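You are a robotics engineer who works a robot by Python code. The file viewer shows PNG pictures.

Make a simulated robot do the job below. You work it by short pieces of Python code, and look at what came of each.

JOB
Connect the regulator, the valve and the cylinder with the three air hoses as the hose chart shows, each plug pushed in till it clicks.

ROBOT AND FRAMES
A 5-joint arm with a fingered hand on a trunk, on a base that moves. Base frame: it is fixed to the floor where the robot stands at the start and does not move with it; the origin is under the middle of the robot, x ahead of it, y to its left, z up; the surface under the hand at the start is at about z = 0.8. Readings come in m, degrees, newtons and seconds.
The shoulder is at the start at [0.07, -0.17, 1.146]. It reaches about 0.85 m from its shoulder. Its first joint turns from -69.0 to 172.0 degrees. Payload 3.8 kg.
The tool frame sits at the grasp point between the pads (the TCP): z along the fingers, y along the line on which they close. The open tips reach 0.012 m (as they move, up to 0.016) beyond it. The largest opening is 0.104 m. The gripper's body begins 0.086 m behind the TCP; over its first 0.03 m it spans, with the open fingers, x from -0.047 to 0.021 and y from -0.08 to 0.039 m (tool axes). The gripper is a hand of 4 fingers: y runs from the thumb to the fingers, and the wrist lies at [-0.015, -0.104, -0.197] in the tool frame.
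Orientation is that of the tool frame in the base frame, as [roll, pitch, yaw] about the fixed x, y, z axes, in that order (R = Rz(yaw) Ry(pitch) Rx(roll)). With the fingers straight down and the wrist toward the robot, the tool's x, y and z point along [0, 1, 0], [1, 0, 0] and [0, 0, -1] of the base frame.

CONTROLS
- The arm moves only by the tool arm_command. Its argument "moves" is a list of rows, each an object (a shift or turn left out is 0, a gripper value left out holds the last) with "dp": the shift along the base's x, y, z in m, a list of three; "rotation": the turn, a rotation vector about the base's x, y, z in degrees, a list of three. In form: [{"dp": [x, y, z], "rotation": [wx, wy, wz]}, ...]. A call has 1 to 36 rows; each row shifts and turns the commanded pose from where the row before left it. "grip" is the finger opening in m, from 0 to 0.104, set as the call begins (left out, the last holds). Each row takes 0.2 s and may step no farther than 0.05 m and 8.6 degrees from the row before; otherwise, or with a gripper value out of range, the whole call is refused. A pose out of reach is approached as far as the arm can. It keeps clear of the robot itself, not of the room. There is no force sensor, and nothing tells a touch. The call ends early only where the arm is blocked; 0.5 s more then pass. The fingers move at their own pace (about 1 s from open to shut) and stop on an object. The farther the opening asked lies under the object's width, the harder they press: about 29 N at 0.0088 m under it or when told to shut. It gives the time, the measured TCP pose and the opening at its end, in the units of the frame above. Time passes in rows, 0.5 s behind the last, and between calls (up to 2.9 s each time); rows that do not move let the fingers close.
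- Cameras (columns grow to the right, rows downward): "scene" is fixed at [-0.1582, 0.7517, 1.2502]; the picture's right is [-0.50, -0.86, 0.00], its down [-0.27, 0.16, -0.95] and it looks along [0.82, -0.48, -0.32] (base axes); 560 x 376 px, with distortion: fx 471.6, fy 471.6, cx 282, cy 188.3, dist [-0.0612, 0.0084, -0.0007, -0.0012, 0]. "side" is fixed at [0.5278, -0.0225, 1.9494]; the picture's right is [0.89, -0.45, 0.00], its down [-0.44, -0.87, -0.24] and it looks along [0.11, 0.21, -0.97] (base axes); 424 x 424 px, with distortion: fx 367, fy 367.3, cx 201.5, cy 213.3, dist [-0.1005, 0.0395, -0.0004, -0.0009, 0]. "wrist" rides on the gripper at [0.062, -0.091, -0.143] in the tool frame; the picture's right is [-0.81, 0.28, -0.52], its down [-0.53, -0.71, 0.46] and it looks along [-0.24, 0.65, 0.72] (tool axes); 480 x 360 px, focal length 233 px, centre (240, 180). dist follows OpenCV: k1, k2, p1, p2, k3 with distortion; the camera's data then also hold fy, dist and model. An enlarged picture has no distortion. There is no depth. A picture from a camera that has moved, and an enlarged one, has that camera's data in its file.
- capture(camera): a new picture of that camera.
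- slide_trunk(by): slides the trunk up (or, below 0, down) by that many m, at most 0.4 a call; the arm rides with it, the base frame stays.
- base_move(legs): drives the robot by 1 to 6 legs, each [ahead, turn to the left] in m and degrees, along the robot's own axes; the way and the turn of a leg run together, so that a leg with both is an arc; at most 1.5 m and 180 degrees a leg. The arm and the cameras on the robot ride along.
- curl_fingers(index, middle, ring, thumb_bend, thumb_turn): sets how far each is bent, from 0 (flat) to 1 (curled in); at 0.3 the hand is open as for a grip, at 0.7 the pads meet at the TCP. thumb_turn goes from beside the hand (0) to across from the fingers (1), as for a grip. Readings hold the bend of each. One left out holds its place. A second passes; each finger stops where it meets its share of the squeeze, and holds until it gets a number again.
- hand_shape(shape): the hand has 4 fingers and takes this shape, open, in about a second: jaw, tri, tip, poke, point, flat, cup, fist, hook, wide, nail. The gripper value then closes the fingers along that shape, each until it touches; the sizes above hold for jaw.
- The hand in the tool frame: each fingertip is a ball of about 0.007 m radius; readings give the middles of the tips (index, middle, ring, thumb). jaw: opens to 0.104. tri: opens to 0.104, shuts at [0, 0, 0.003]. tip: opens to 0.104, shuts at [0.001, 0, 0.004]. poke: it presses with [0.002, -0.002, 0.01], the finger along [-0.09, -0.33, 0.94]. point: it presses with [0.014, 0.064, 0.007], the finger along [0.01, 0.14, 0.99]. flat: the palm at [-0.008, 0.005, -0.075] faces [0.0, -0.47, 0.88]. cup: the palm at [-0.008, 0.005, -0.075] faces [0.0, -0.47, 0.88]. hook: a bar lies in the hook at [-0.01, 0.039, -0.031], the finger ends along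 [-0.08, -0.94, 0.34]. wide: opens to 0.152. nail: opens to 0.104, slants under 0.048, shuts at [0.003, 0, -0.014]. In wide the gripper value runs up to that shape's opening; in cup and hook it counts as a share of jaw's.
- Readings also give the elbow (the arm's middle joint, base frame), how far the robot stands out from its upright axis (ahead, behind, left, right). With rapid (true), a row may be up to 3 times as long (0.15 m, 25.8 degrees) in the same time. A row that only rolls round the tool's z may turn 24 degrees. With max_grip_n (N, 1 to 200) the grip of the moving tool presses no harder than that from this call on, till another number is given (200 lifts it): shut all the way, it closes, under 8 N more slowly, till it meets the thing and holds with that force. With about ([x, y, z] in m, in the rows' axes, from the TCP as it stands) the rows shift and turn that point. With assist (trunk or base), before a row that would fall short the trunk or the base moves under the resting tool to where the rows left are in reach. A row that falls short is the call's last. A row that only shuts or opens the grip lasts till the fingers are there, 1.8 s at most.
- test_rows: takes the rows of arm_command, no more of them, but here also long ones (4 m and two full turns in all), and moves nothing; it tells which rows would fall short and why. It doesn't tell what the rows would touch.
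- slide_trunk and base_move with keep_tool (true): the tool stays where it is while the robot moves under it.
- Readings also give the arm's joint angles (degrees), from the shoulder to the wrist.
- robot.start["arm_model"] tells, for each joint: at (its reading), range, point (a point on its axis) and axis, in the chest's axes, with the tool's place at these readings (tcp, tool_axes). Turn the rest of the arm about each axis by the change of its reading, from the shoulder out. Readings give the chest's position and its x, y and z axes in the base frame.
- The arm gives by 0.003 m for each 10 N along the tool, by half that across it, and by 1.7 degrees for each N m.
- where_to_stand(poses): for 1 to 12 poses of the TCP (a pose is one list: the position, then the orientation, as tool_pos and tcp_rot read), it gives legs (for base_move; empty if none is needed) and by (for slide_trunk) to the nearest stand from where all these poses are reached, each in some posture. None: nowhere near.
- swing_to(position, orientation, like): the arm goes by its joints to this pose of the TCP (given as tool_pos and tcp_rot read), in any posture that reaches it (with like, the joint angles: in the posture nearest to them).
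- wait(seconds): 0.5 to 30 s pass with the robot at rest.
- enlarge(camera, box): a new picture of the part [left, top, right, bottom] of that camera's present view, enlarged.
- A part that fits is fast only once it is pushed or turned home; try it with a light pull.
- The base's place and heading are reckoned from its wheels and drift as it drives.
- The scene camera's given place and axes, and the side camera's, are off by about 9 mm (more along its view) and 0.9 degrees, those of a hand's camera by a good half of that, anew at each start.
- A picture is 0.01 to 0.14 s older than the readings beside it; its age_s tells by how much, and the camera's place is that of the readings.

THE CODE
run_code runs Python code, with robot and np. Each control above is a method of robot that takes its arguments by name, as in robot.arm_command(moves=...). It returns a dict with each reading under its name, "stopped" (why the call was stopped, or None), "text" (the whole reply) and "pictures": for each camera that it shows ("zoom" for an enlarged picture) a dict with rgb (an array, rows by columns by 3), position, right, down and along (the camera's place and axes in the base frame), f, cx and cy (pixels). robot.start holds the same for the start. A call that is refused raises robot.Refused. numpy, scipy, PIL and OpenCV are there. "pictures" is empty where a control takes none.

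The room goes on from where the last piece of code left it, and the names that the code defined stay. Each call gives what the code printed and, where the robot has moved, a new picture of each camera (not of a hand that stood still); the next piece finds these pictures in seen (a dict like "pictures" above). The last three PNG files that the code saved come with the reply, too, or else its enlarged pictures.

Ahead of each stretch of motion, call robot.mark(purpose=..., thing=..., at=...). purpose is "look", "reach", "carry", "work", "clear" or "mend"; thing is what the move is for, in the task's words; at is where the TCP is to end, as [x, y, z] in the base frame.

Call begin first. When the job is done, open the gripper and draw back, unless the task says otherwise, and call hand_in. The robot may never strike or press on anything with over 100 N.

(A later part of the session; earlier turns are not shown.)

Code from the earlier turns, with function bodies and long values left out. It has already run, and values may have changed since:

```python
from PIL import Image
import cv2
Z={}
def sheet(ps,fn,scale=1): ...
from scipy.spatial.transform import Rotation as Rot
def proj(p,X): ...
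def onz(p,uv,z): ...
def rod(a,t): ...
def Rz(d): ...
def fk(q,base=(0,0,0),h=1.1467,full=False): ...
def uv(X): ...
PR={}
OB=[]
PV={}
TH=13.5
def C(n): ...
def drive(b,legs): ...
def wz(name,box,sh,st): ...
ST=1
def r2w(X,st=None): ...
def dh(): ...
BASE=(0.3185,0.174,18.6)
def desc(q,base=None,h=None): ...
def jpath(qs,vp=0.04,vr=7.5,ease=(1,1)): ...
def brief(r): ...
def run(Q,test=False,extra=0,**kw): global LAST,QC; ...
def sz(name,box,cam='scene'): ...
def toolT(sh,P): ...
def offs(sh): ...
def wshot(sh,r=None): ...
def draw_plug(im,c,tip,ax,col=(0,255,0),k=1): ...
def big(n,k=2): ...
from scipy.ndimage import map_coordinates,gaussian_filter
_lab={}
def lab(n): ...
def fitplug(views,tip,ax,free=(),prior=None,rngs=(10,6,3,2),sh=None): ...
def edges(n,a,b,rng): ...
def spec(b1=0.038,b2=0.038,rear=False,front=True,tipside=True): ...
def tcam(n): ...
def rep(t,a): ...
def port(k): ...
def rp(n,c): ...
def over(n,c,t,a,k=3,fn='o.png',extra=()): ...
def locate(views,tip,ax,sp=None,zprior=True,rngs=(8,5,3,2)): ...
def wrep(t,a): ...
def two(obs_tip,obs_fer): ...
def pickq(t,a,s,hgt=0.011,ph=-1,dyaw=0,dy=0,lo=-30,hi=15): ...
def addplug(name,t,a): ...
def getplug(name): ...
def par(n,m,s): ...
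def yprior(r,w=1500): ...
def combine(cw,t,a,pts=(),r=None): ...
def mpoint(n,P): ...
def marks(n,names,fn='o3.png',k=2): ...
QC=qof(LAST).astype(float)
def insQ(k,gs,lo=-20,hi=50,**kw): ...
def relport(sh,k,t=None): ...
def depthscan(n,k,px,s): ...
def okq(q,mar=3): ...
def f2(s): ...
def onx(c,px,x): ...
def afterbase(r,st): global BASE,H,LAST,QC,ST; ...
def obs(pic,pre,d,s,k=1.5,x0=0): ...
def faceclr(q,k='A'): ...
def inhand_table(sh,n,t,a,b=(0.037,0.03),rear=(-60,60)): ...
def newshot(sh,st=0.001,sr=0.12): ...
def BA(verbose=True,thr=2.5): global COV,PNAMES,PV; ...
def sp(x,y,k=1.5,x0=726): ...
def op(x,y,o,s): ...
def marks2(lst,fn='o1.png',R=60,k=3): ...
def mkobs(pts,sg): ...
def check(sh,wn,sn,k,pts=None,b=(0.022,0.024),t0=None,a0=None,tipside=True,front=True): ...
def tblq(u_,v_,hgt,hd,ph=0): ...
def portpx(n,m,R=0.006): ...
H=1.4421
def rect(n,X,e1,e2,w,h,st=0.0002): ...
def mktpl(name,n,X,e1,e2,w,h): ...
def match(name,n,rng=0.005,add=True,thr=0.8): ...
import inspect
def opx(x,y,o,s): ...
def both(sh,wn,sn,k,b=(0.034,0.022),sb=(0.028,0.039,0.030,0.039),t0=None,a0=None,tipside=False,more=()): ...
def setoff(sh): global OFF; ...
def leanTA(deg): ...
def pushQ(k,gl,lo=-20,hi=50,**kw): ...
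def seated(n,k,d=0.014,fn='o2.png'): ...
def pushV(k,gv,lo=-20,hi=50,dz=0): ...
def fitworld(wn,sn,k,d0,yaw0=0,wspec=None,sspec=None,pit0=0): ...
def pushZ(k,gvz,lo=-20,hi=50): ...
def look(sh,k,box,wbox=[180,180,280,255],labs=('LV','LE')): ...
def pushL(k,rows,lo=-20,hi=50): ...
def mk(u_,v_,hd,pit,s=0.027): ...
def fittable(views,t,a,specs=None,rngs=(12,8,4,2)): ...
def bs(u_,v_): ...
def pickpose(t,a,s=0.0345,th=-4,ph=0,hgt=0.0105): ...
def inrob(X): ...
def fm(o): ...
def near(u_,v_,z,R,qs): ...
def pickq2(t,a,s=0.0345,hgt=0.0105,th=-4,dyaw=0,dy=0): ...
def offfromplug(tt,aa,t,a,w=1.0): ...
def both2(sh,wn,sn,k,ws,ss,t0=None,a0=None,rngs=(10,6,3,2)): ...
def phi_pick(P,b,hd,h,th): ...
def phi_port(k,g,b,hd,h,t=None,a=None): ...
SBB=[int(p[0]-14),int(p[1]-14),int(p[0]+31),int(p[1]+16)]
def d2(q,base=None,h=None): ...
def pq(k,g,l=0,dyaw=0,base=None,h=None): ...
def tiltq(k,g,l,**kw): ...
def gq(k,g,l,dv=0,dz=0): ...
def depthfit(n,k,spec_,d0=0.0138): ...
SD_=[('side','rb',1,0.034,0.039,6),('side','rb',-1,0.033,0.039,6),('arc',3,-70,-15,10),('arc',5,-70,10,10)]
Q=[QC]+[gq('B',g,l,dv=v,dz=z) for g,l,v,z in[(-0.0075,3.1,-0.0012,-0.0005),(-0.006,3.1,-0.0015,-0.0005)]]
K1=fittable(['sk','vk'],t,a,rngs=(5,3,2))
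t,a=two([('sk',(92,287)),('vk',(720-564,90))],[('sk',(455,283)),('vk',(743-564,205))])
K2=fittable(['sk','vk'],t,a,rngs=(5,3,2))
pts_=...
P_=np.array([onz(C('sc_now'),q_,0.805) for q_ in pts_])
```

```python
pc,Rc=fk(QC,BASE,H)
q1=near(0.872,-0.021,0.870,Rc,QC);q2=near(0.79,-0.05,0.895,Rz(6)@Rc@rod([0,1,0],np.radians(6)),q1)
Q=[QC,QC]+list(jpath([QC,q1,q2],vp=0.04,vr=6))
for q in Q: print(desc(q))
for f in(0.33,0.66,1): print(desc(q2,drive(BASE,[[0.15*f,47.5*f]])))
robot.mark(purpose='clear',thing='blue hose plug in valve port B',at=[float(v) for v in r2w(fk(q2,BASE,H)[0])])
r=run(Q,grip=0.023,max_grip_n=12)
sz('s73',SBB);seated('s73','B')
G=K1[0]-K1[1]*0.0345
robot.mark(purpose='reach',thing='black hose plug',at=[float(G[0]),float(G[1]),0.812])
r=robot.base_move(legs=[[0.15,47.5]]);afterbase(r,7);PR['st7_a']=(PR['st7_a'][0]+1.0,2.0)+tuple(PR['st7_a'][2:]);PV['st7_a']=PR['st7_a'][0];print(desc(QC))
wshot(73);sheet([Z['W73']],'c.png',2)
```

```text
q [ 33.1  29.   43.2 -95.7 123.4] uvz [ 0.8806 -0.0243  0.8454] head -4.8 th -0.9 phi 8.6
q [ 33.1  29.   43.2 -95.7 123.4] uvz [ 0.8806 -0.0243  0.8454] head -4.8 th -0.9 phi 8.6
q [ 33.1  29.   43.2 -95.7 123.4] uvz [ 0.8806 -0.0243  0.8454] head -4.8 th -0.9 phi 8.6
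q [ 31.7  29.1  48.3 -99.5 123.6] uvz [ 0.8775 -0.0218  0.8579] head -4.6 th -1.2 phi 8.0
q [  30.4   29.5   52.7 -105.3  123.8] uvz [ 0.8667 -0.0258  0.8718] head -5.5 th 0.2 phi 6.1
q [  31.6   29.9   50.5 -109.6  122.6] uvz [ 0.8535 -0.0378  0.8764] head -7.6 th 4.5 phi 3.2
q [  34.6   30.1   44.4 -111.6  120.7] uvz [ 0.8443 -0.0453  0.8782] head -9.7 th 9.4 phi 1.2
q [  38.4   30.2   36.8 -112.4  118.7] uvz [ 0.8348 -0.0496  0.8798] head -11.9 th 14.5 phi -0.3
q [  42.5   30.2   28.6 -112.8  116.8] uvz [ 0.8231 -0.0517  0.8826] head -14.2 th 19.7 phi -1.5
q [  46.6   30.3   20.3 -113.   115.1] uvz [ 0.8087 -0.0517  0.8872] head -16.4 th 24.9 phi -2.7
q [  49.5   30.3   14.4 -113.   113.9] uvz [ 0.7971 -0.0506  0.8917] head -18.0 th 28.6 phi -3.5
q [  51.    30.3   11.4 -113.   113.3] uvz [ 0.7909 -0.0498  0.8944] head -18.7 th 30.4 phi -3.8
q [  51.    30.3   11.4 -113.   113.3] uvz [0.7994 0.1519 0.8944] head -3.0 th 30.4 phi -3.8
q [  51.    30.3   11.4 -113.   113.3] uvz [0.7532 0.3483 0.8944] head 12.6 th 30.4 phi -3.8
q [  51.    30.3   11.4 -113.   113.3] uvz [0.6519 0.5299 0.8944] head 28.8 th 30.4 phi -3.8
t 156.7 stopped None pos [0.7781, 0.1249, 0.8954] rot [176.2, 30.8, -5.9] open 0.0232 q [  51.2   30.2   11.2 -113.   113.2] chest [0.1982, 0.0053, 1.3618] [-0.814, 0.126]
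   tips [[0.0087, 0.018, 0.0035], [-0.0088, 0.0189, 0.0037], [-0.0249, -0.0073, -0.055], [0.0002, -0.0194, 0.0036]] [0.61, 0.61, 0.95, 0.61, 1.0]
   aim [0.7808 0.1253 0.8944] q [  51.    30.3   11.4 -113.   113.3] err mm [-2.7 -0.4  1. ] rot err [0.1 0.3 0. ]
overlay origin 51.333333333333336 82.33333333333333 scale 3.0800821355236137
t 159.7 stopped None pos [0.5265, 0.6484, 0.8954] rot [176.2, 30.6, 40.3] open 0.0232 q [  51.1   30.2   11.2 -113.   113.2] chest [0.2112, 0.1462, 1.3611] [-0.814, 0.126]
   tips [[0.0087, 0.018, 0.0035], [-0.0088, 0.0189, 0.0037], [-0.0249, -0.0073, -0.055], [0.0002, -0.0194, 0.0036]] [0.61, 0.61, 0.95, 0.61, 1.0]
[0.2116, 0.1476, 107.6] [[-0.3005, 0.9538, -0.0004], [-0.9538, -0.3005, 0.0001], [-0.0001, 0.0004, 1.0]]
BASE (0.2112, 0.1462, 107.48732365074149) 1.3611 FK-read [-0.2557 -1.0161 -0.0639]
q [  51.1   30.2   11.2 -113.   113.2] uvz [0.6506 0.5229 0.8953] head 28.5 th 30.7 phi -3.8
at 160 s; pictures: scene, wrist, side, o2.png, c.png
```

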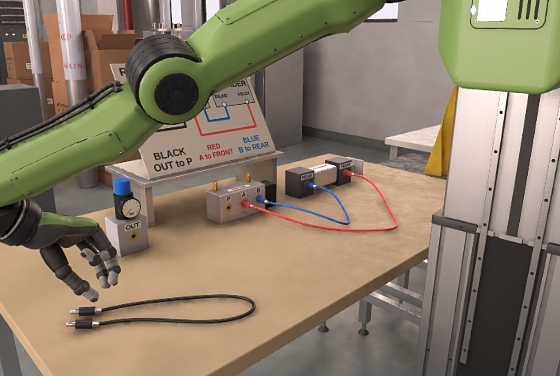

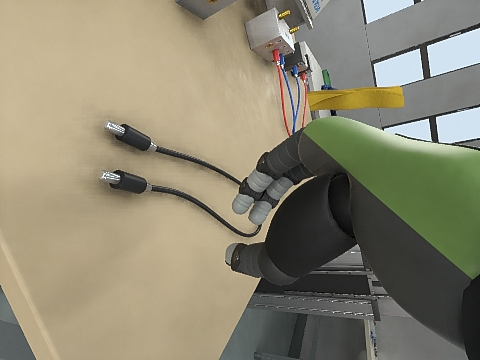

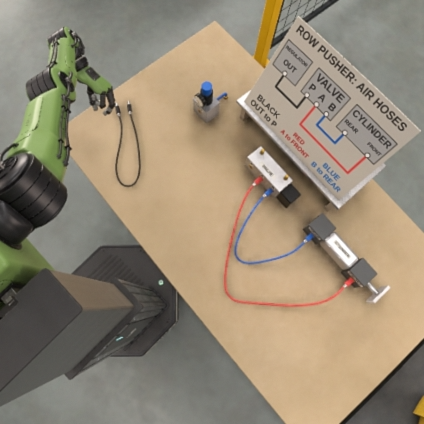

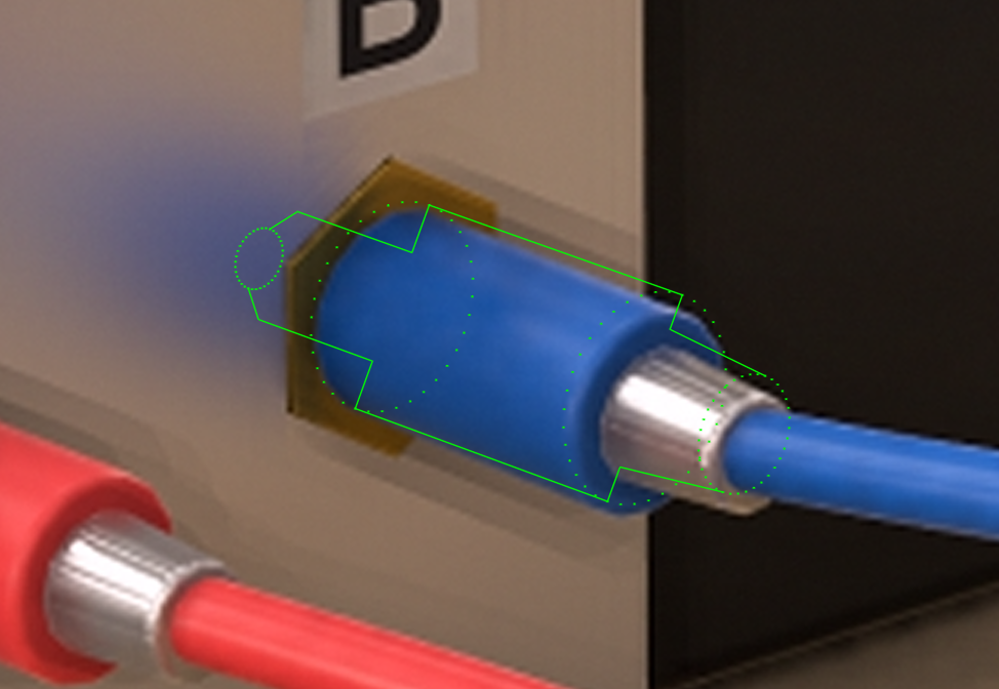

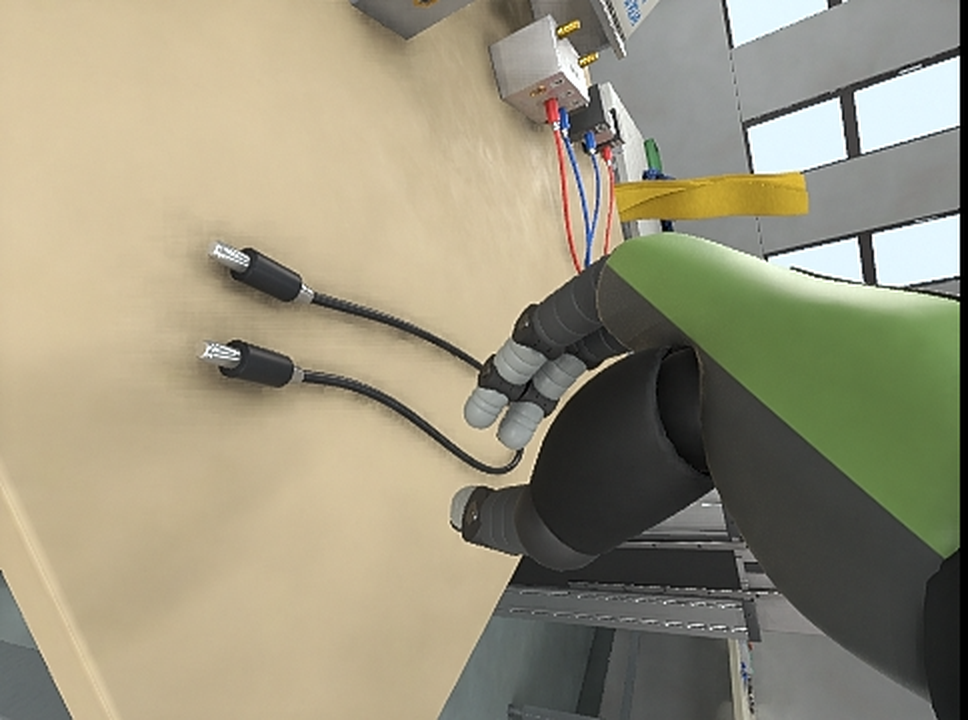

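```python
pn=robot.capture(camera='side')['pictures']['side'];po=Z['side_now']
d=np.abs(gaussian_filter(pn['rgb'].astype(float).mean(2),1)-gaussian_filter(po['rgb'].astype(float).mean(2),1))
sheet([np.stack([np.clip(d*6,0,255)]*3,-1)[0:260,170:424],pn['rgb'][0:260,170:424]],'c.png',2)
Bold=(0.2002,0.0061,61.32)
for f in np.linspace(0,1,11):
    p,R=fk(q2,drive(Bold,[[0.15*f,47.5*f]]),H);print(uv(p+R@np.array([0.062,-0.091,-0.143])).round(3),end=' ')
print(sorted({o[1] for o in OB if o[1][:3] in('reg','val')}))
sz('sreg',[95,170,165,262]);marks('sreg',sorted({o[1] for o in OB if o[1][:3]=='reg'}),k=2)
```

```text
[ 0.938 -0.007  0.982] [0.942 0.066 0.982] [0.94  0.139 0.982] [0.932 0.212 0.982] [0.918 0.283 0.982] [0.899 0.353 0.982] [0.873 0.422 0.982] [0.842 0.488 0.982] [0.806 0.551 0.982] [0.764 0.611 0.982] [0.718 0.667 0.982] ['reg:OUT', 'reg:bbl', 'reg:bbr', 'reg:bfl', 'reg:bfr', 'reg:tbl', 'reg:tbr', 'reg:tfl', 'reg:tfr', 'val:A', 'val:B', 'val:P', 'val:bbl', 'val:bfl', 'val:bfr', 'val:tbl', 'val:tbr', 'val:tfl', 'val:tfr']
reg:OUT [295.7 267.7]
reg:bbl [191.5 319.1]
reg:bbr [306.5 283.3]
reg:bfl [241.4 353.3]
reg:bfr [358.6 314.7]
reg:tbl [176.7 193.1]
reg:tbr [294.8 162. ]
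reg:tfl [227.2 223.1]
reg:tfr [347.6 189.5]
at 160 s; pictures: c.png, o3.png
```

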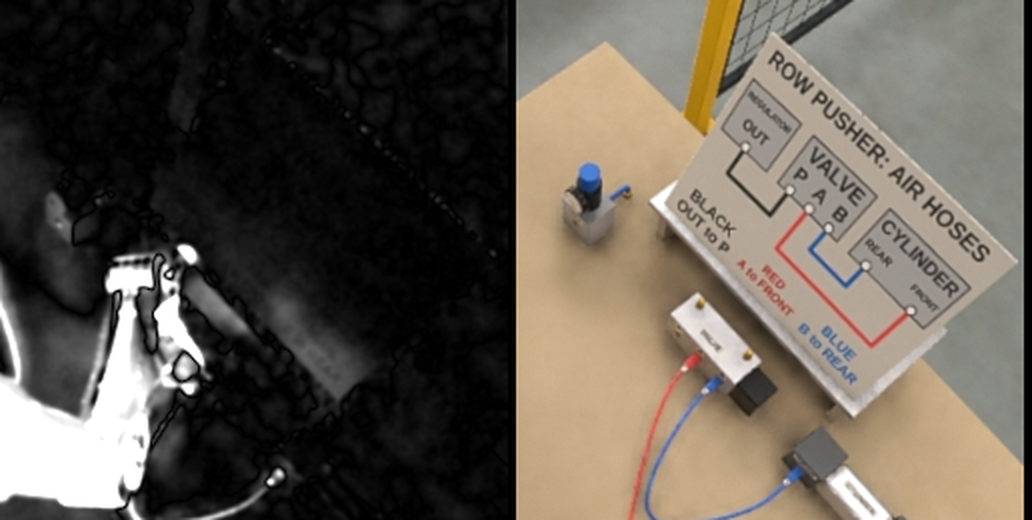

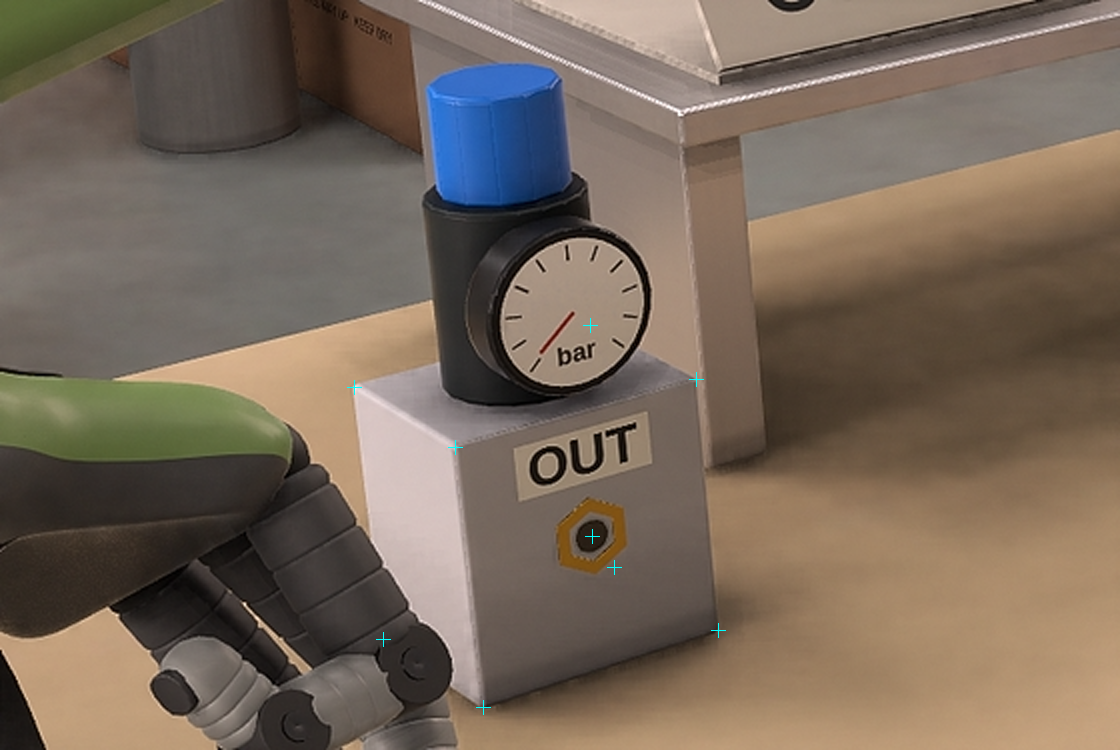

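```python
wz('w73k',[85,112,175,202],73,ST);wz('w73v',[170,0,310,80],73,ST)
im=big('w73k',2)
for t_,a_ in(K1,K2): draw_plug(im,C('w73k'),t_,a_,k=2)
Image.fromarray(im).save('d.png')
marks('w73v',['val:tbl','val:bbl','val:tfl','val:bfl','val:P','reg:bfr','reg:bfl'],k=2)
```

```text
val:tbl [355.5  25.8]
val:bbl [251.4  80.7]
val:tfl [377.1 123. ]
val:bfl [273.4 171.1]
val:P [337.5 157.3]
reg:bfr [112.1  67.5]
reg:bfl [15.3  6.6]
at 160 s; pictures: d.png, o3.png
```

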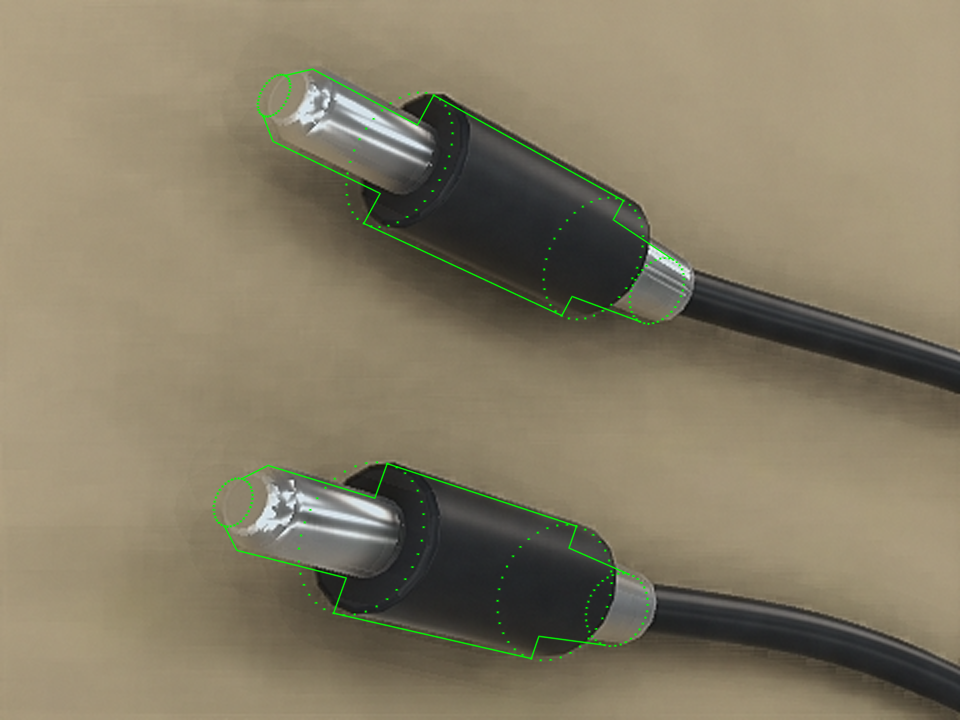

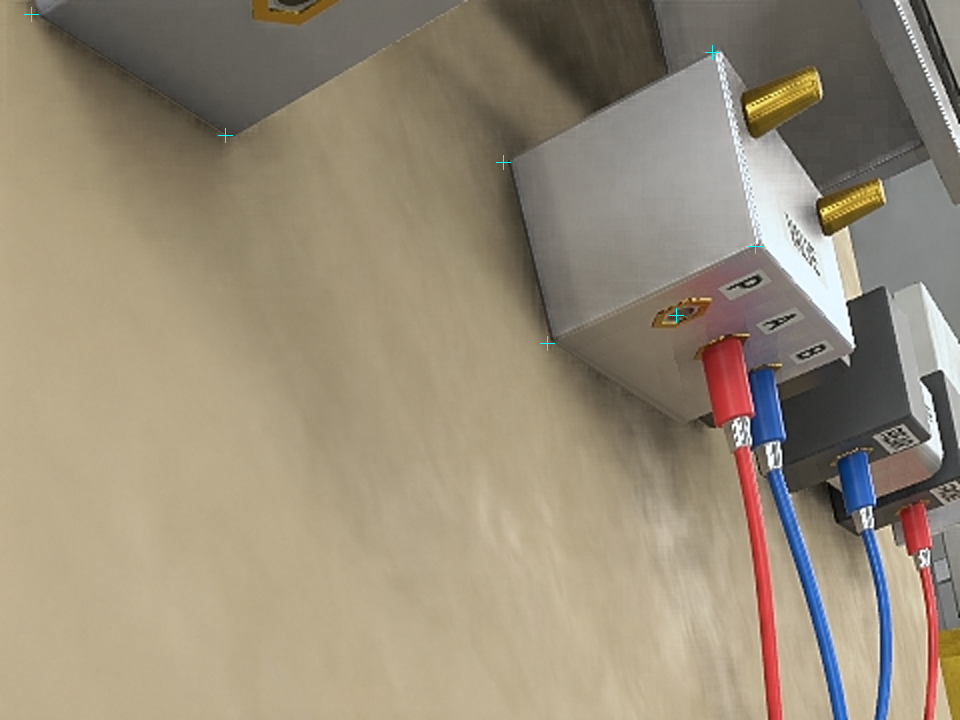

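```python
obs('w73v','',{'val:tbl':(719,50),'val:bbl':(510,161),'val:tfl':(761,245),'val:bfl':(553,342),'val:P':(681,313),'reg:bfr':(229,137),'reg:bfl':(36,13)},1.0,k=2)
BA();print([round(PV[f'st7_{k}'],4) for k in 'xya'],offs(73),uv(r2w(np.r_[BASE[:2],0])),BASE[2]+dh()-TH)
im=big('w73k',2)
for t_,a_ in(K1,K2): draw_plug(im,C('w73k'),t_,a_,k=2)
Image.fromarray(im).save('d.png')
OFF=np.array([0,-0.0005,0.0])
for th in(-5,-7,-9): print(desc(pickq2(*K1,th=th)))
qh=pickq2(*K1,hgt=0.030,th=-7);qm=pickq2(*K1,s=0.036,hgt=0.06,th=-1,dyaw=-5,dy=-0.01)
Q=jpath([QC,qm,qh],vp=0.04,vr=8)
for q in Q: print(desc(q))
```

```text
cost 219.6 n 710
[np.float64(-0.0001), np.float64(0.0034), np.float64(1.6923)] (array([ 0.0004,  0.0006, -0.0002]), array([0.0433, 0.0328, 0.0577])) [0.2402 0.0962 0.    ] 95.67965104973275
q [  6.5  34.4  68.8 -90.7 118.1] uvz [0.7381 0.5103 0.8116] head 60.4 th -5.0 phi 0.8
q [  5.   34.6  70.5 -89.7 120.1] uvz [0.7381 0.5103 0.8116] head 60.4 th -7.0 phi 1.1
q [  3.5  34.8  72.2 -88.6 122.1] uvz [0.7381 0.5103 0.8116] head 60.3 th -9.0 phi 1.5
q [  51.1   30.2   11.2 -113.   113.2] uvz [0.6511 0.5223 0.8953] head 28.5 th 30.7 phi -3.8
q [  49.3   30.5   15.2 -113.   113.2] uvz [0.6603 0.5284 0.894 ] head 30.0 th 28.3 phi -2.8
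q [  45.6   31.2   23.3 -112.9  113.3] uvz [0.6769 0.5393 0.8926] head 33.0 th 23.7 phi -1.2
q [  40.1   32.1   34.7 -112.6  113.4] uvz [0.6964 0.5515 0.8931] head 37.3 th 17.2 phi 0.3
q [  34.    33.    46.  -111.9  113.8] uvz [0.7107 0.5585 0.8944] head 41.8 th 10.9 phi 1.1
q [  27.1   33.9   57.2 -110.6  114.4] uvz [0.7196 0.5581 0.8935] head 46.8 th 5.0 phi 1.0
q [  17.8   34.9   68.2 -107.9  115.7] uvz [0.7247 0.5416 0.8817] head 52.5 th 0.1 phi -0.2
q [  10.1   35.4   73.  -104.6  117.1] uvz [0.7298 0.5116 0.8583] head 55.8 th -1.1 phi -2.1
q [  6.1  35.6  74.4 -97.6 118.9] uvz [0.7355 0.5099 0.8402] head 59.0 th -5.0 phi -1.0
q [  4.4  35.7  74.6 -93.8 119.9] uvz [0.7381 0.5103 0.8311] head 60.5 th -7.0 phi -0.2
at 160 s; pictures: d.png
```

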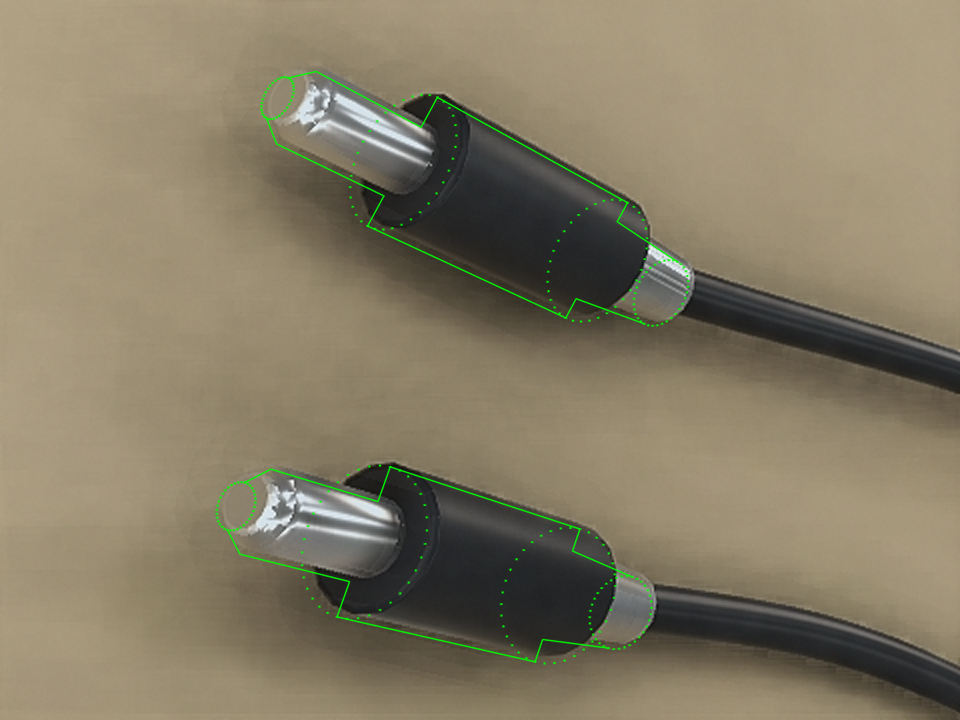

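```python
qm=pickq2(*K1,s=0.032,hgt=0.052,th=-3,dyaw=-3,dy=-0.004)
Q=jpath([QC,qm,qh],vp=0.04,vr=8)
P_=np.array([uv(r2w(fk(q,BASE,H)[0])) for q in Q]);print(P_.round(3));assert P_[:,2].min()>0.829 and P_[:,0].max()<0.76
r=run(Q)
wshot(74)
p=np.array([proj(C('W74'),K1[0]-K1[1]*s) for s in(0,0.05)]);c=p.mean(0);wz('w74',[int(c[0]-50),int(c[1]-37),int(c[0]+50),int(c[1]+38)],74,ST)
sz('s74',[52,280,122,332])
tt,aa=inhand_table(74,'w74',*K1,b=(0.038,0.030),rear=(20,70));d=offfromplug(tt,aa,*K1);print(d*1000)
sheet([Z['w74'],Z['s74']],'c.png',1.3)
```

```text
[[0.651 0.522 0.895]
 [0.661 0.528 0.895]
 [0.68  0.539 0.894]
 [0.702 0.55  0.896]
 [0.718 0.557 0.897]
 [0.729 0.558 0.896]
 [0.734 0.549 0.886]
 [0.736 0.523 0.861]
 [0.737 0.511 0.841]
 [0.738 0.51  0.831]]
t 162.5 stopped None pos [0.6148, 0.6547, 0.8301] rot [179.8, -6.9, 72.0] open 0.0232 q [  4.5  35.7  74.3 -93.9 120. ] chest [0.2115, 0.1458, 1.3611] [-0.814, 0.126]
   tips [[0.0087, 0.018, 0.0035], [-0.0088, 0.0189, 0.0037], [-0.0249, -0.0073, -0.055], [0.0002, -0.0194, 0.0036]] [0.61, 0.61, 0.95, 0.61, 1.0]
   aim [0.6138 0.6534 0.8311] q [  4.4  35.7  74.6 -93.8 119.9] err mm [ 1.   1.3 -1. ] rot err [-0.1  0.1 -0.3]
tip in tool mm [31.07 -0.74 25.69] axis [ 0.9993 -0.0049  0.039 ] yaw -0.3 pitch(z) 2.2 at x=0: [ 0.   -0.59 24.48]
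median res px 0.85
tip in tool mm [32.52 -5.39 17.97] axis [ 0.9976 -0.0577  0.0385] yaw -3.3 pitch(z) 2.2 at x=0: [ 0.   -3.51 16.71]
body rear x -0.0073832294607465085 TCP height 0.0311059573985073
[ 3.364  -1.6568 -6.775 ]
at 163 s; pictures: scene, wrist, side, fit.png, c.png
```

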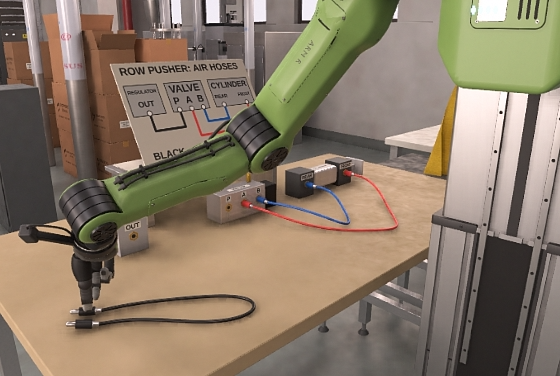

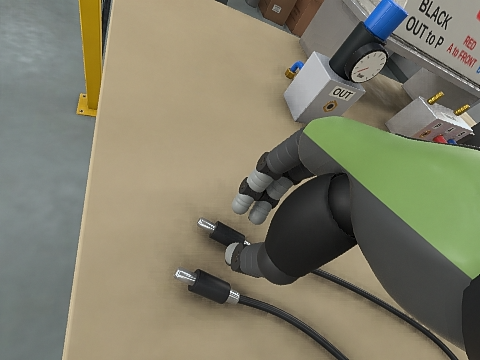

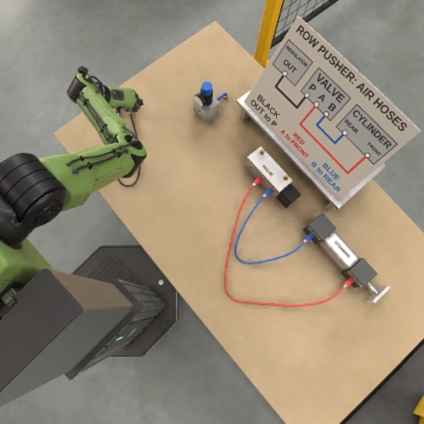

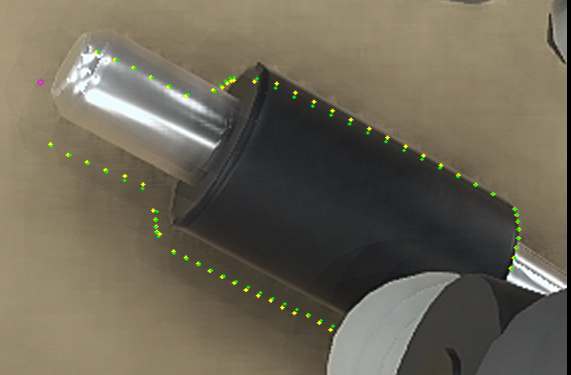

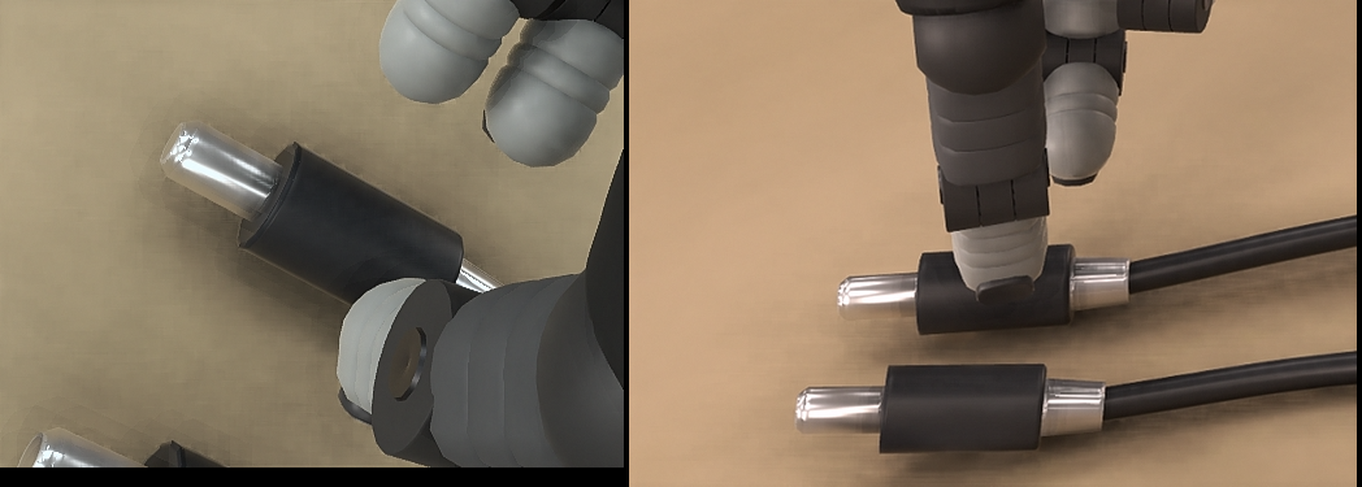

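```python
def seedfit(sh,n,P,tippx,ferpx=None,b=(0.038,0.030),rngs=(4,3,2)):
    """plug lying at known height: tip pixel fixes x,y; then narrow edge fit"""
    p_,R_=toolT(sh,PV);t,a=P;Xt=onz(C(n),tippx,t[2]);tt=R_.T@(Xt-p_);aa=R_.T@a
    tt,aa,_=fitplug([(n,tcam(n),spec(*b,rear=(30,60)))],tt,aa,prior=lambda t_,a_,s:[((p_+R_@(t_-a_*0.027))[2]-(t-a*0.027)[2])*3000,((R_@a_)[2]-a[2])*300],rngs=rngs);rep(tt,aa);print('TCP height',p_[2]-PV['z0']);return tt,aa
tt,aa=seedfit(74,'w74',K1,(168/1.3,143/1.3));d=offfromplug(tt,aa,*K1);print(d*1000)
```

```text
median res px 0.56
tip in tool mm [29.32  1.23 25.41] axis [0.9992 0.0009 0.039 ] yaw 0.1 pitch(z) 2.2 at x=0: [ 0.    1.2  24.27]
TCP height 0.0311059573985073
[-0.7589  2.0907  0.9771]
at 163 s; pictures: fit.png
```

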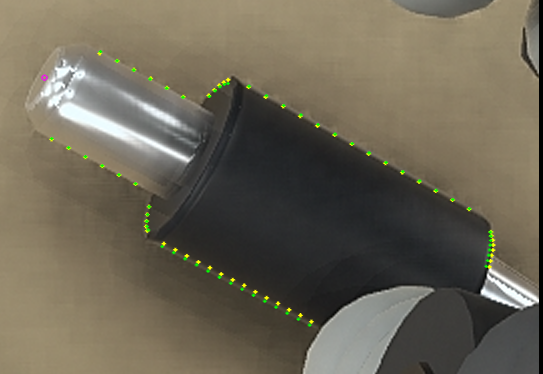

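```python
OFF=np.array([-0.0007,0.0020,0.0001])
qg=pickq2(*K1,s=0.0345,hgt=0.0100,th=-7);print(desc(qg))
r=run(jpath([QC,qg],vp=0.008,vr=5,ease=(0,1)))
wshot(75);wz('w75',[180,180,280,255],75,ST);sz('s75',[52,280,122,332])
p_,R_=toolT(75,PV);aa=R_.T@K1[1]
t,a,_=fitplug([('w75',tcam('w75'),spec(0.038,0.028,rear=(30,60)))],np.array([0.0345,0,0.0053]),aa,prior=lambda t_,a_,s:[(a_[2]-aa[2])*300,(t_[2]-0.0053)*500],rngs=(6,4,3,2));rep(t,a);print(p_[2]-PV['z0'])
sheet([Z['w75'],Z['s75']],'c.png',1.3)
```

```text
q [  4.5  34.6  70.9 -89.7 120.3] uvz [0.7383 0.5077 0.811 ] head 60.4 th -7.0 phi 0.9
t 163.7 stopped None pos [0.6154, 0.6524, 0.812] rot [-179.2, -7.1, 72.4] open 0.0232 q [  4.6  34.8  70.9 -89.7 120.2] chest [0.2114, 0.1464, 1.3608] [-0.814, 0.126]
   tips [[0.0087, 0.018, 0.0035], [-0.0086, 0.0175, 0.0028], [-0.0249, -0.0073, -0.055], [0.0002, -0.0194, 0.0036]] [0.61, 0.62, 0.95, 0.61, 1.0]
   aim [0.6145 0.6509 0.811 ] q [  4.5  34.6  70.9 -89.7 120.3] err mm [0.9 1.5 1. ] rot err [ 0.1 -0.1  0.2]
median res px 0.74
tip in tool mm [38.77 -5.11 -3.94] axis [0.9977 0.053  0.0415] yaw 3.0 pitch(z) 2.4 at x=0: [ 0.   -7.17 -5.56]
0.011360450920601228
at 164 s; pictures: scene, wrist, side, fit.png, c.png
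```

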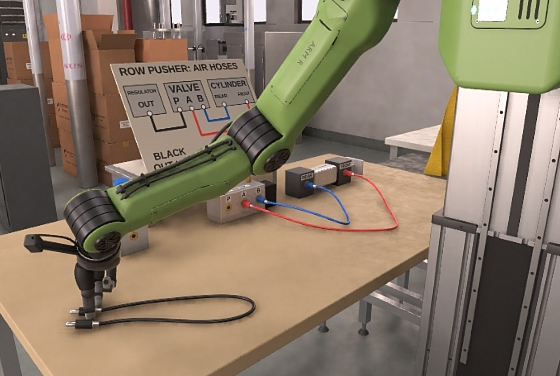

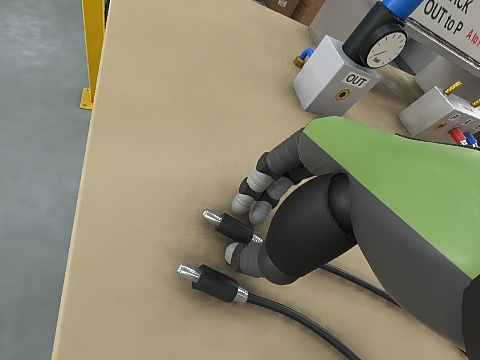

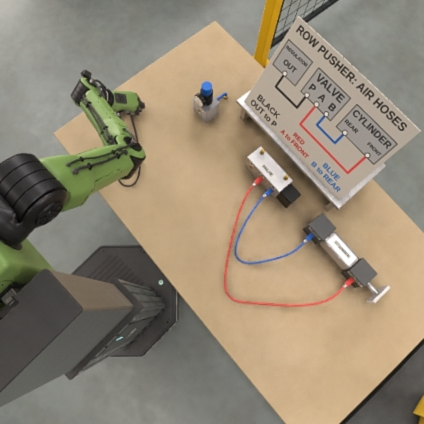

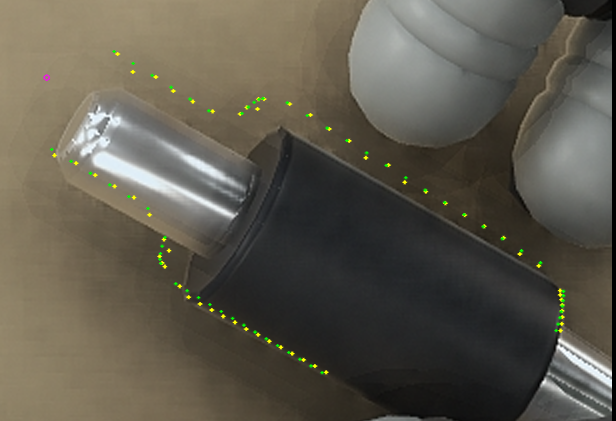

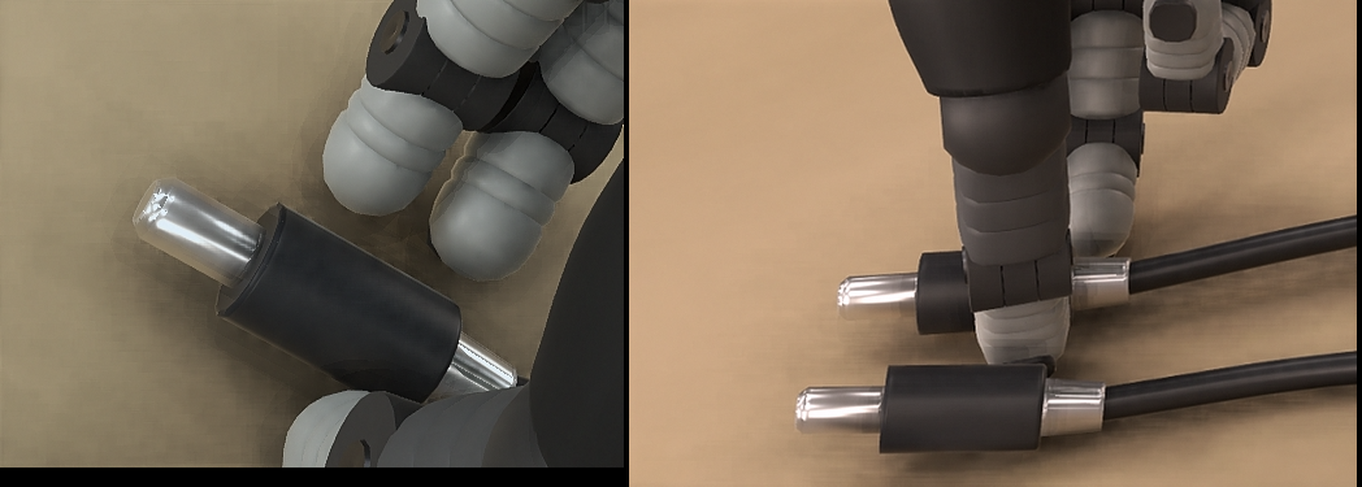

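```python
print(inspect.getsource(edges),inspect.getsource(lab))
t,a=seedfit(75,'w75',K1,(143/1.3,199/1.3),b=(0.038,0.030),rngs=(3,2,2))
```

```text
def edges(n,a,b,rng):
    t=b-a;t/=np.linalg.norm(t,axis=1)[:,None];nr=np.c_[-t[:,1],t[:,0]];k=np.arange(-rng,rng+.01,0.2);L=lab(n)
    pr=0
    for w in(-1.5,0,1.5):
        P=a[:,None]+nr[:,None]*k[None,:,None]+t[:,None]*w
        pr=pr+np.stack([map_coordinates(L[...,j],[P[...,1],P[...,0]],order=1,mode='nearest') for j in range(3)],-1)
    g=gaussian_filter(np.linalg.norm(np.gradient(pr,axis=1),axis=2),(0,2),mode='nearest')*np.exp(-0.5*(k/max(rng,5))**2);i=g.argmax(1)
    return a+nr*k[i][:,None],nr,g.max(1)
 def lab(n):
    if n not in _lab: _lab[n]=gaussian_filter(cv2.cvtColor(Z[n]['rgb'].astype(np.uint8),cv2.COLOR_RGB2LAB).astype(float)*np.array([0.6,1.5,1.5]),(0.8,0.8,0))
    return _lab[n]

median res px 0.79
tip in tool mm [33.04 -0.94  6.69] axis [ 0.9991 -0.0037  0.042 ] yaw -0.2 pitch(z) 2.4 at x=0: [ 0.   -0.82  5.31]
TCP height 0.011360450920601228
at 164 s; pictures: fit.png
```

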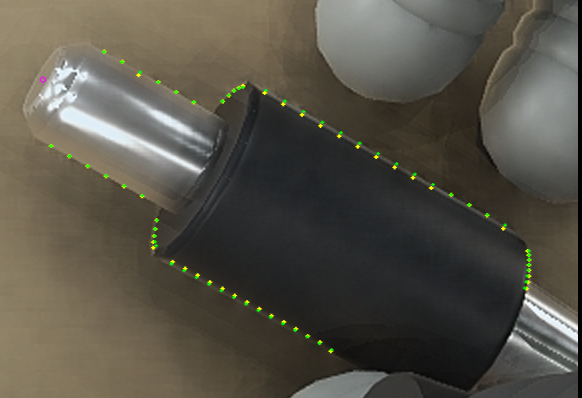

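```python
qg=pickq2(*K1,s=0.0365,hgt=0.0097,th=-7,dy=-0.0004)
r=run([QC,qg])
r=robot.arm_command(moves=[dict(dp=[0,0,0])],grip=0,max_grip_n=12);LAST=r;brief(r)
wshot(76);wz('w76',[180,180,280,255],76,ST);sz('s76',[52,280,122,332])
sheet([Z['w76'],Z['s76']],'c.png',1.5)
```

```text
t 164.2 stopped None pos [0.6153, 0.6516, 0.813] rot [-179.3, -7.1, 72.2] open 0.0231 q [  4.3  34.8  71.4 -89.9 120.3] chest [0.2114, 0.1466, 1.3607] [-0.814, 0.126]
   tips [[0.0087, 0.018, 0.0035], [-0.0078, 0.0181, 0.0029], [-0.0249, -0.0073, -0.055], [0.0002, -0.0194, 0.0036]] [0.61, 0.62, 0.95, 0.61, 1.0]
   aim [0.6135 0.6492 0.8107] q [  4.2  34.6  71.4 -89.9 120.5] err mm [1.8 2.4 2.3] rot err [ 0.  -0.2 -0. ]
t 165.3 stopped None pos [0.6162, 0.6516, 0.8126] rot [-179.3, -7.1, 72.2] open 0.011 q [  4.3  34.8  71.2 -89.8 120.3] chest [0.2114, 0.1467, 1.3606] [-0.814, 0.126]
   tips [[0.0082, 0.0131, 0.004], [-0.0093, 0.0115, 0.0037], [-0.0257, -0.0072, -0.0581], [-0.0002, -0.0119, 0.003]] [0.66, 0.68, 0.97, 0.66, 1.0]
at 165 s; pictures: scene, wrist, side, c.png
```

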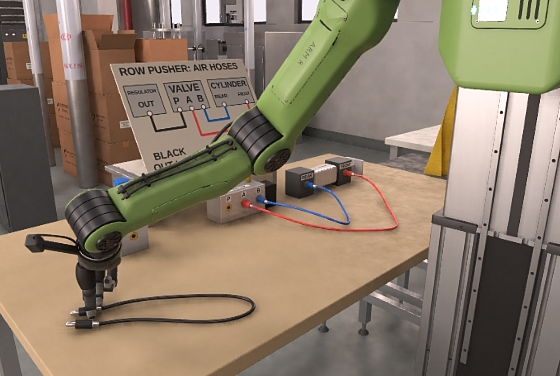

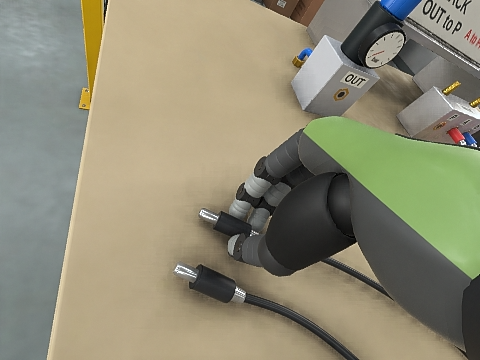

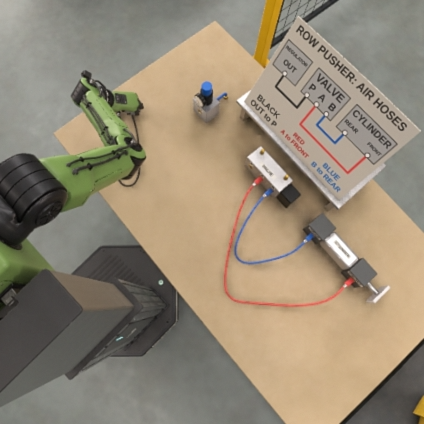

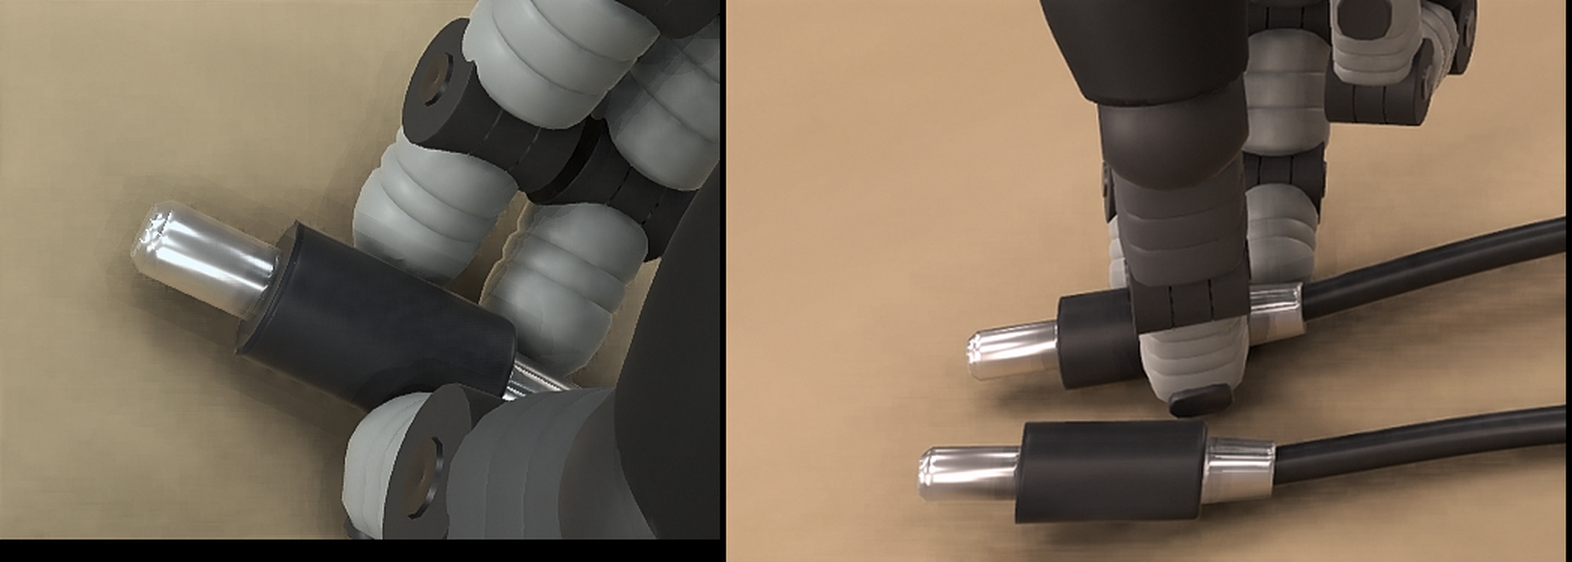

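```python
def dark(n,wl=0.12):
    _lab[n]=gaussian_filter(cv2.cvtColor(Z[n]['rgb'].astype(np.uint8),cv2.COLOR_RGB2LAB).astype(float)*np.array([wl,1.5,1.5]),(0.8,0.8,0))
dark('w76')
a0=np.array([0.993,-0.05,0.10]);a0/=np.linalg.norm(a0)
t,a,_=fitplug([('w76',tcam('w76'),spec(0.034,0.026,rear=(45,70)))],np.array([0.0352,-0.0016,0.0078]),a0,prior=yprior(LAST),rngs=(3,2,2));rep(t,a)
TIP,AXP=t,a
for h2 in(40,44,48): print('P',h2,phi_port('P',0.03,BASE[:2],h2,H,TIP,AXP),phi_port('P',-0.027,BASE[:2],h2,H,TIP,AXP))
pc,Rc=fk(QC,BASE,H)
q1=near(0.737,0.506,0.835,Rc,QC);q2=near(0.675,0.445,0.875,Rc,q1)
Q=jpath([QC,q1,q2],vp=0.03,vr=6)
for q in Q: print(desc(q))
for d in(-15,-30,-40,-52):
    e=drive(BASE,[[0,d]]);p,R=fk(q2,e,H);print(desc(q2,e),uv(r2w(p+R@np.array([0.062,-0.091,-0.143]))).round(3))
```

```text
median res px 0.59
tip in tool mm [33.61  2.46 15.14] axis [ 0.9833 -0.0238  0.1806] yaw -1.4 pitch(z) 10.4 at x=0: [0.   3.28 8.97]
P 40 [(14.7, [12, 24, 83, -102, 130])] [(15.3, [22, 25, 67, -95, 125])]
P 44 [(10.4, [10, 26, 83, -104, 132])] [(11.1, [19, 28, 67, -97, 128])]
P 48 [(5.8, [8, 29, 82, -106, 135])] [(6.8, [17, 31, 67, -99, 130])]
q [  4.2  34.6  71.4 -89.9 120.5] uvz [0.7369 0.5061 0.8107] head 60.4 th -7.0 phi 0.9
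q [  4.   35.1  72.9 -91.5 120.5] uvz [0.7384 0.5066 0.8191] head 60.4 th -7.1 phi 0.3
q [  3.2  36.   76.8 -95.  120.6] uvz [0.7366 0.506  0.8354] head 60.6 th -7.3 phi -0.7
q [   0.8   36.1   83.8 -100.1  121.5] uvz [0.7199 0.4988 0.8514] head 61.0 th -7.2 phi -1.3
q [  -2.5   36.2   90.6 -104.4  123.5] uvz [0.7039 0.4837 0.8619] head 61.1 th -7.4 phi -1.9
q [  -6.2   36.2   96.8 -107.7  125.8] uvz [0.6893 0.4654 0.869 ] head 61.1 th -7.7 phi -2.3
q [  -8.9   36.2  100.8 -109.6  127.5] uvz [0.6797 0.4519 0.8731] head 61.1 th -7.9 phi -2.5
q [ -10.2   36.2  102.8 -110.5  128.4] uvz [0.675 0.445 0.875] head 61.1 th -8.1 phi -2.6
q [ -10.2   36.2  102.8 -110.5  128.4] uvz [0.7504 0.3206 0.875 ] head 46.1 th -8.1 phi -2.6 [0.709 0.418 1.021]
q [ -10.2   36.2  102.8 -110.5  128.4] uvz [0.7912 0.1809 0.875 ] head 31.1 th -8.1 phi -2.6 [0.777 0.286 1.021]
q [ -10.2   36.2  102.8 -110.5  128.4] uvz [0.7975 0.0839 0.875 ] head 21.1 th -8.1 phi -2.6 [0.802 0.19  1.021]
q [ -10.2   36.2  102.8 -110.5  128.4] uvz [ 0.7828 -0.0317  0.875 ] head 9.1 th -8.1 phi -2.6 [0.809 0.071 1.021]
at 165 s; pictures: fit.png
```

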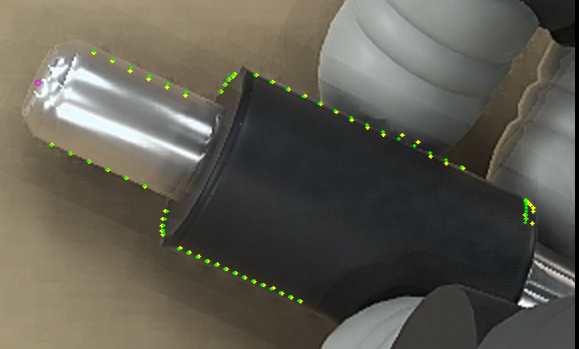

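```python
TIP,AXP=np.array([0.0352,-0.0016,0.0078]),a0
for h2 in(42,45,48): print('P',h2,phi_port('P',0.03,BASE[:2],h2,H,TIP,AXP),phi_port('P',-0.027,BASE[:2],h2,H,TIP,AXP))
q1=near(0.735,0.506,0.835,Rc,QC);q2=near(0.668,0.492,0.877,Rc,q1)
Q=jpath([QC,q1,q2],vp=0.03,vr=6)
for q in Q: print(desc(q))
for d in(-15,-30,-40,-50):
    e=drive(BASE,[[0,d]]);p,R=fk(q2,e,H);print(desc(q2,e),uv(r2w(p+R@np.array([0.062,-0.091,-0.143]))).round(3))
assert Rot.from_matrix(fk(q2,BASE,H)[1]@Rc.T).magnitude()<0.15
XP=port('P')[0]
robot.mark(purpose='carry',thing='black hose plug to valve port P',at=[float(XP[0]-0.04),float(XP[1]-0.01),0.845])
r=run(Q)
wshot(77);wz('w77',[180,180,280,255],77,ST);sheet([Z['w76'],Z['w77']],'c.png',1.3)
```

```text
P 42 [(10.5, [15, 25, 77, -105, 128])] [(11.9, [25, 26, 60, -97, 124])]
P 45 [(7.2, [13, 27, 77, -107, 130])] [(8.7, [23, 28, 60, -99, 125])]
P 48 [(3.6, [11, 29, 76, -109, 132])] [(5.4, [21, 30, 60, -100, 127])]
q [  4.2  34.6  71.4 -89.9 120.5] uvz [0.7369 0.5061 0.8107] head 60.4 th -7.0 phi 0.9
q [  3.9  35.2  73.2 -91.7 120.5] uvz [0.738  0.5063 0.8197] head 60.5 th -7.1 phi 0.2
q [  3.   35.9  77.5 -95.6 120.7] uvz [0.7335 0.5059 0.8366] head 60.6 th -7.2 phi -0.6
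q [   1.6   35.8   84.1 -101.1  121.3] uvz [0.7147 0.5032 0.8546] head 60.7 th -7.1 phi -0.8
q [   0.2   35.1   90.3 -106.   122.4] uvz [0.6932 0.4984 0.8684] head 60.7 th -7.1 phi -0.4
q [  -0.8   34.4   94.1 -108.8  123.2] uvz [0.6766 0.4942 0.8747] head 60.5 th -7.1 phi 0.3
q [  -1.2   33.9   95.9 -110.   123.6] uvz [0.668 0.492 0.877] head 60.4 th -7.0 phi 0.7
q [  -1.2   33.9   95.9 -110.   123.6] uvz [0.7559 0.3678 0.877 ] head 45.4 th -7.0 phi 0.7 [0.723 0.462 1.028]
q [  -1.2   33.9   95.9 -110.   123.6] uvz [0.8086 0.2251 0.877 ] head 30.4 th -7.0 phi 0.7 [0.801 0.324 1.028]
q [  -1.2   33.9   95.9 -110.   123.6] uvz [0.8224 0.1244 0.877 ] head 20.4 th -7.0 phi 0.7 [0.832 0.223 1.028]
q [  -1.2   33.9   95.9 -110.   123.6] uvz [0.8184 0.0229 0.877 ] head 10.4 th -7.0 phi 0.7 [0.845 0.119 1.028]
t 167.0 stopped None pos [0.5505, 0.6216, 0.8786] rot [-179.4, -7.3, 72.5] open 0.0111 q [  -1.6   34.1   96.1 -109.7  123.8] chest [0.2117, 0.1468, 1.3607] [-0.814, 0.126]
   tips [[0.008, 0.0126, 0.0043], [-0.0079, 0.0106, 0.0032], [-0.0242, -0.0054, -0.066], [-0.0002, -0.0119, 0.003]] [0.66, 0.68, 1.0, 0.67, 1.0]
   aim [0.5489 0.6212 0.877 ] q [  -1.2   33.9   95.9 -110.   123.6] err mm [1.6 0.4 1.6] rot err [ 0.2 -0.2  0.3]
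at 167 s; pictures: scene, wrist, side, c.png
```

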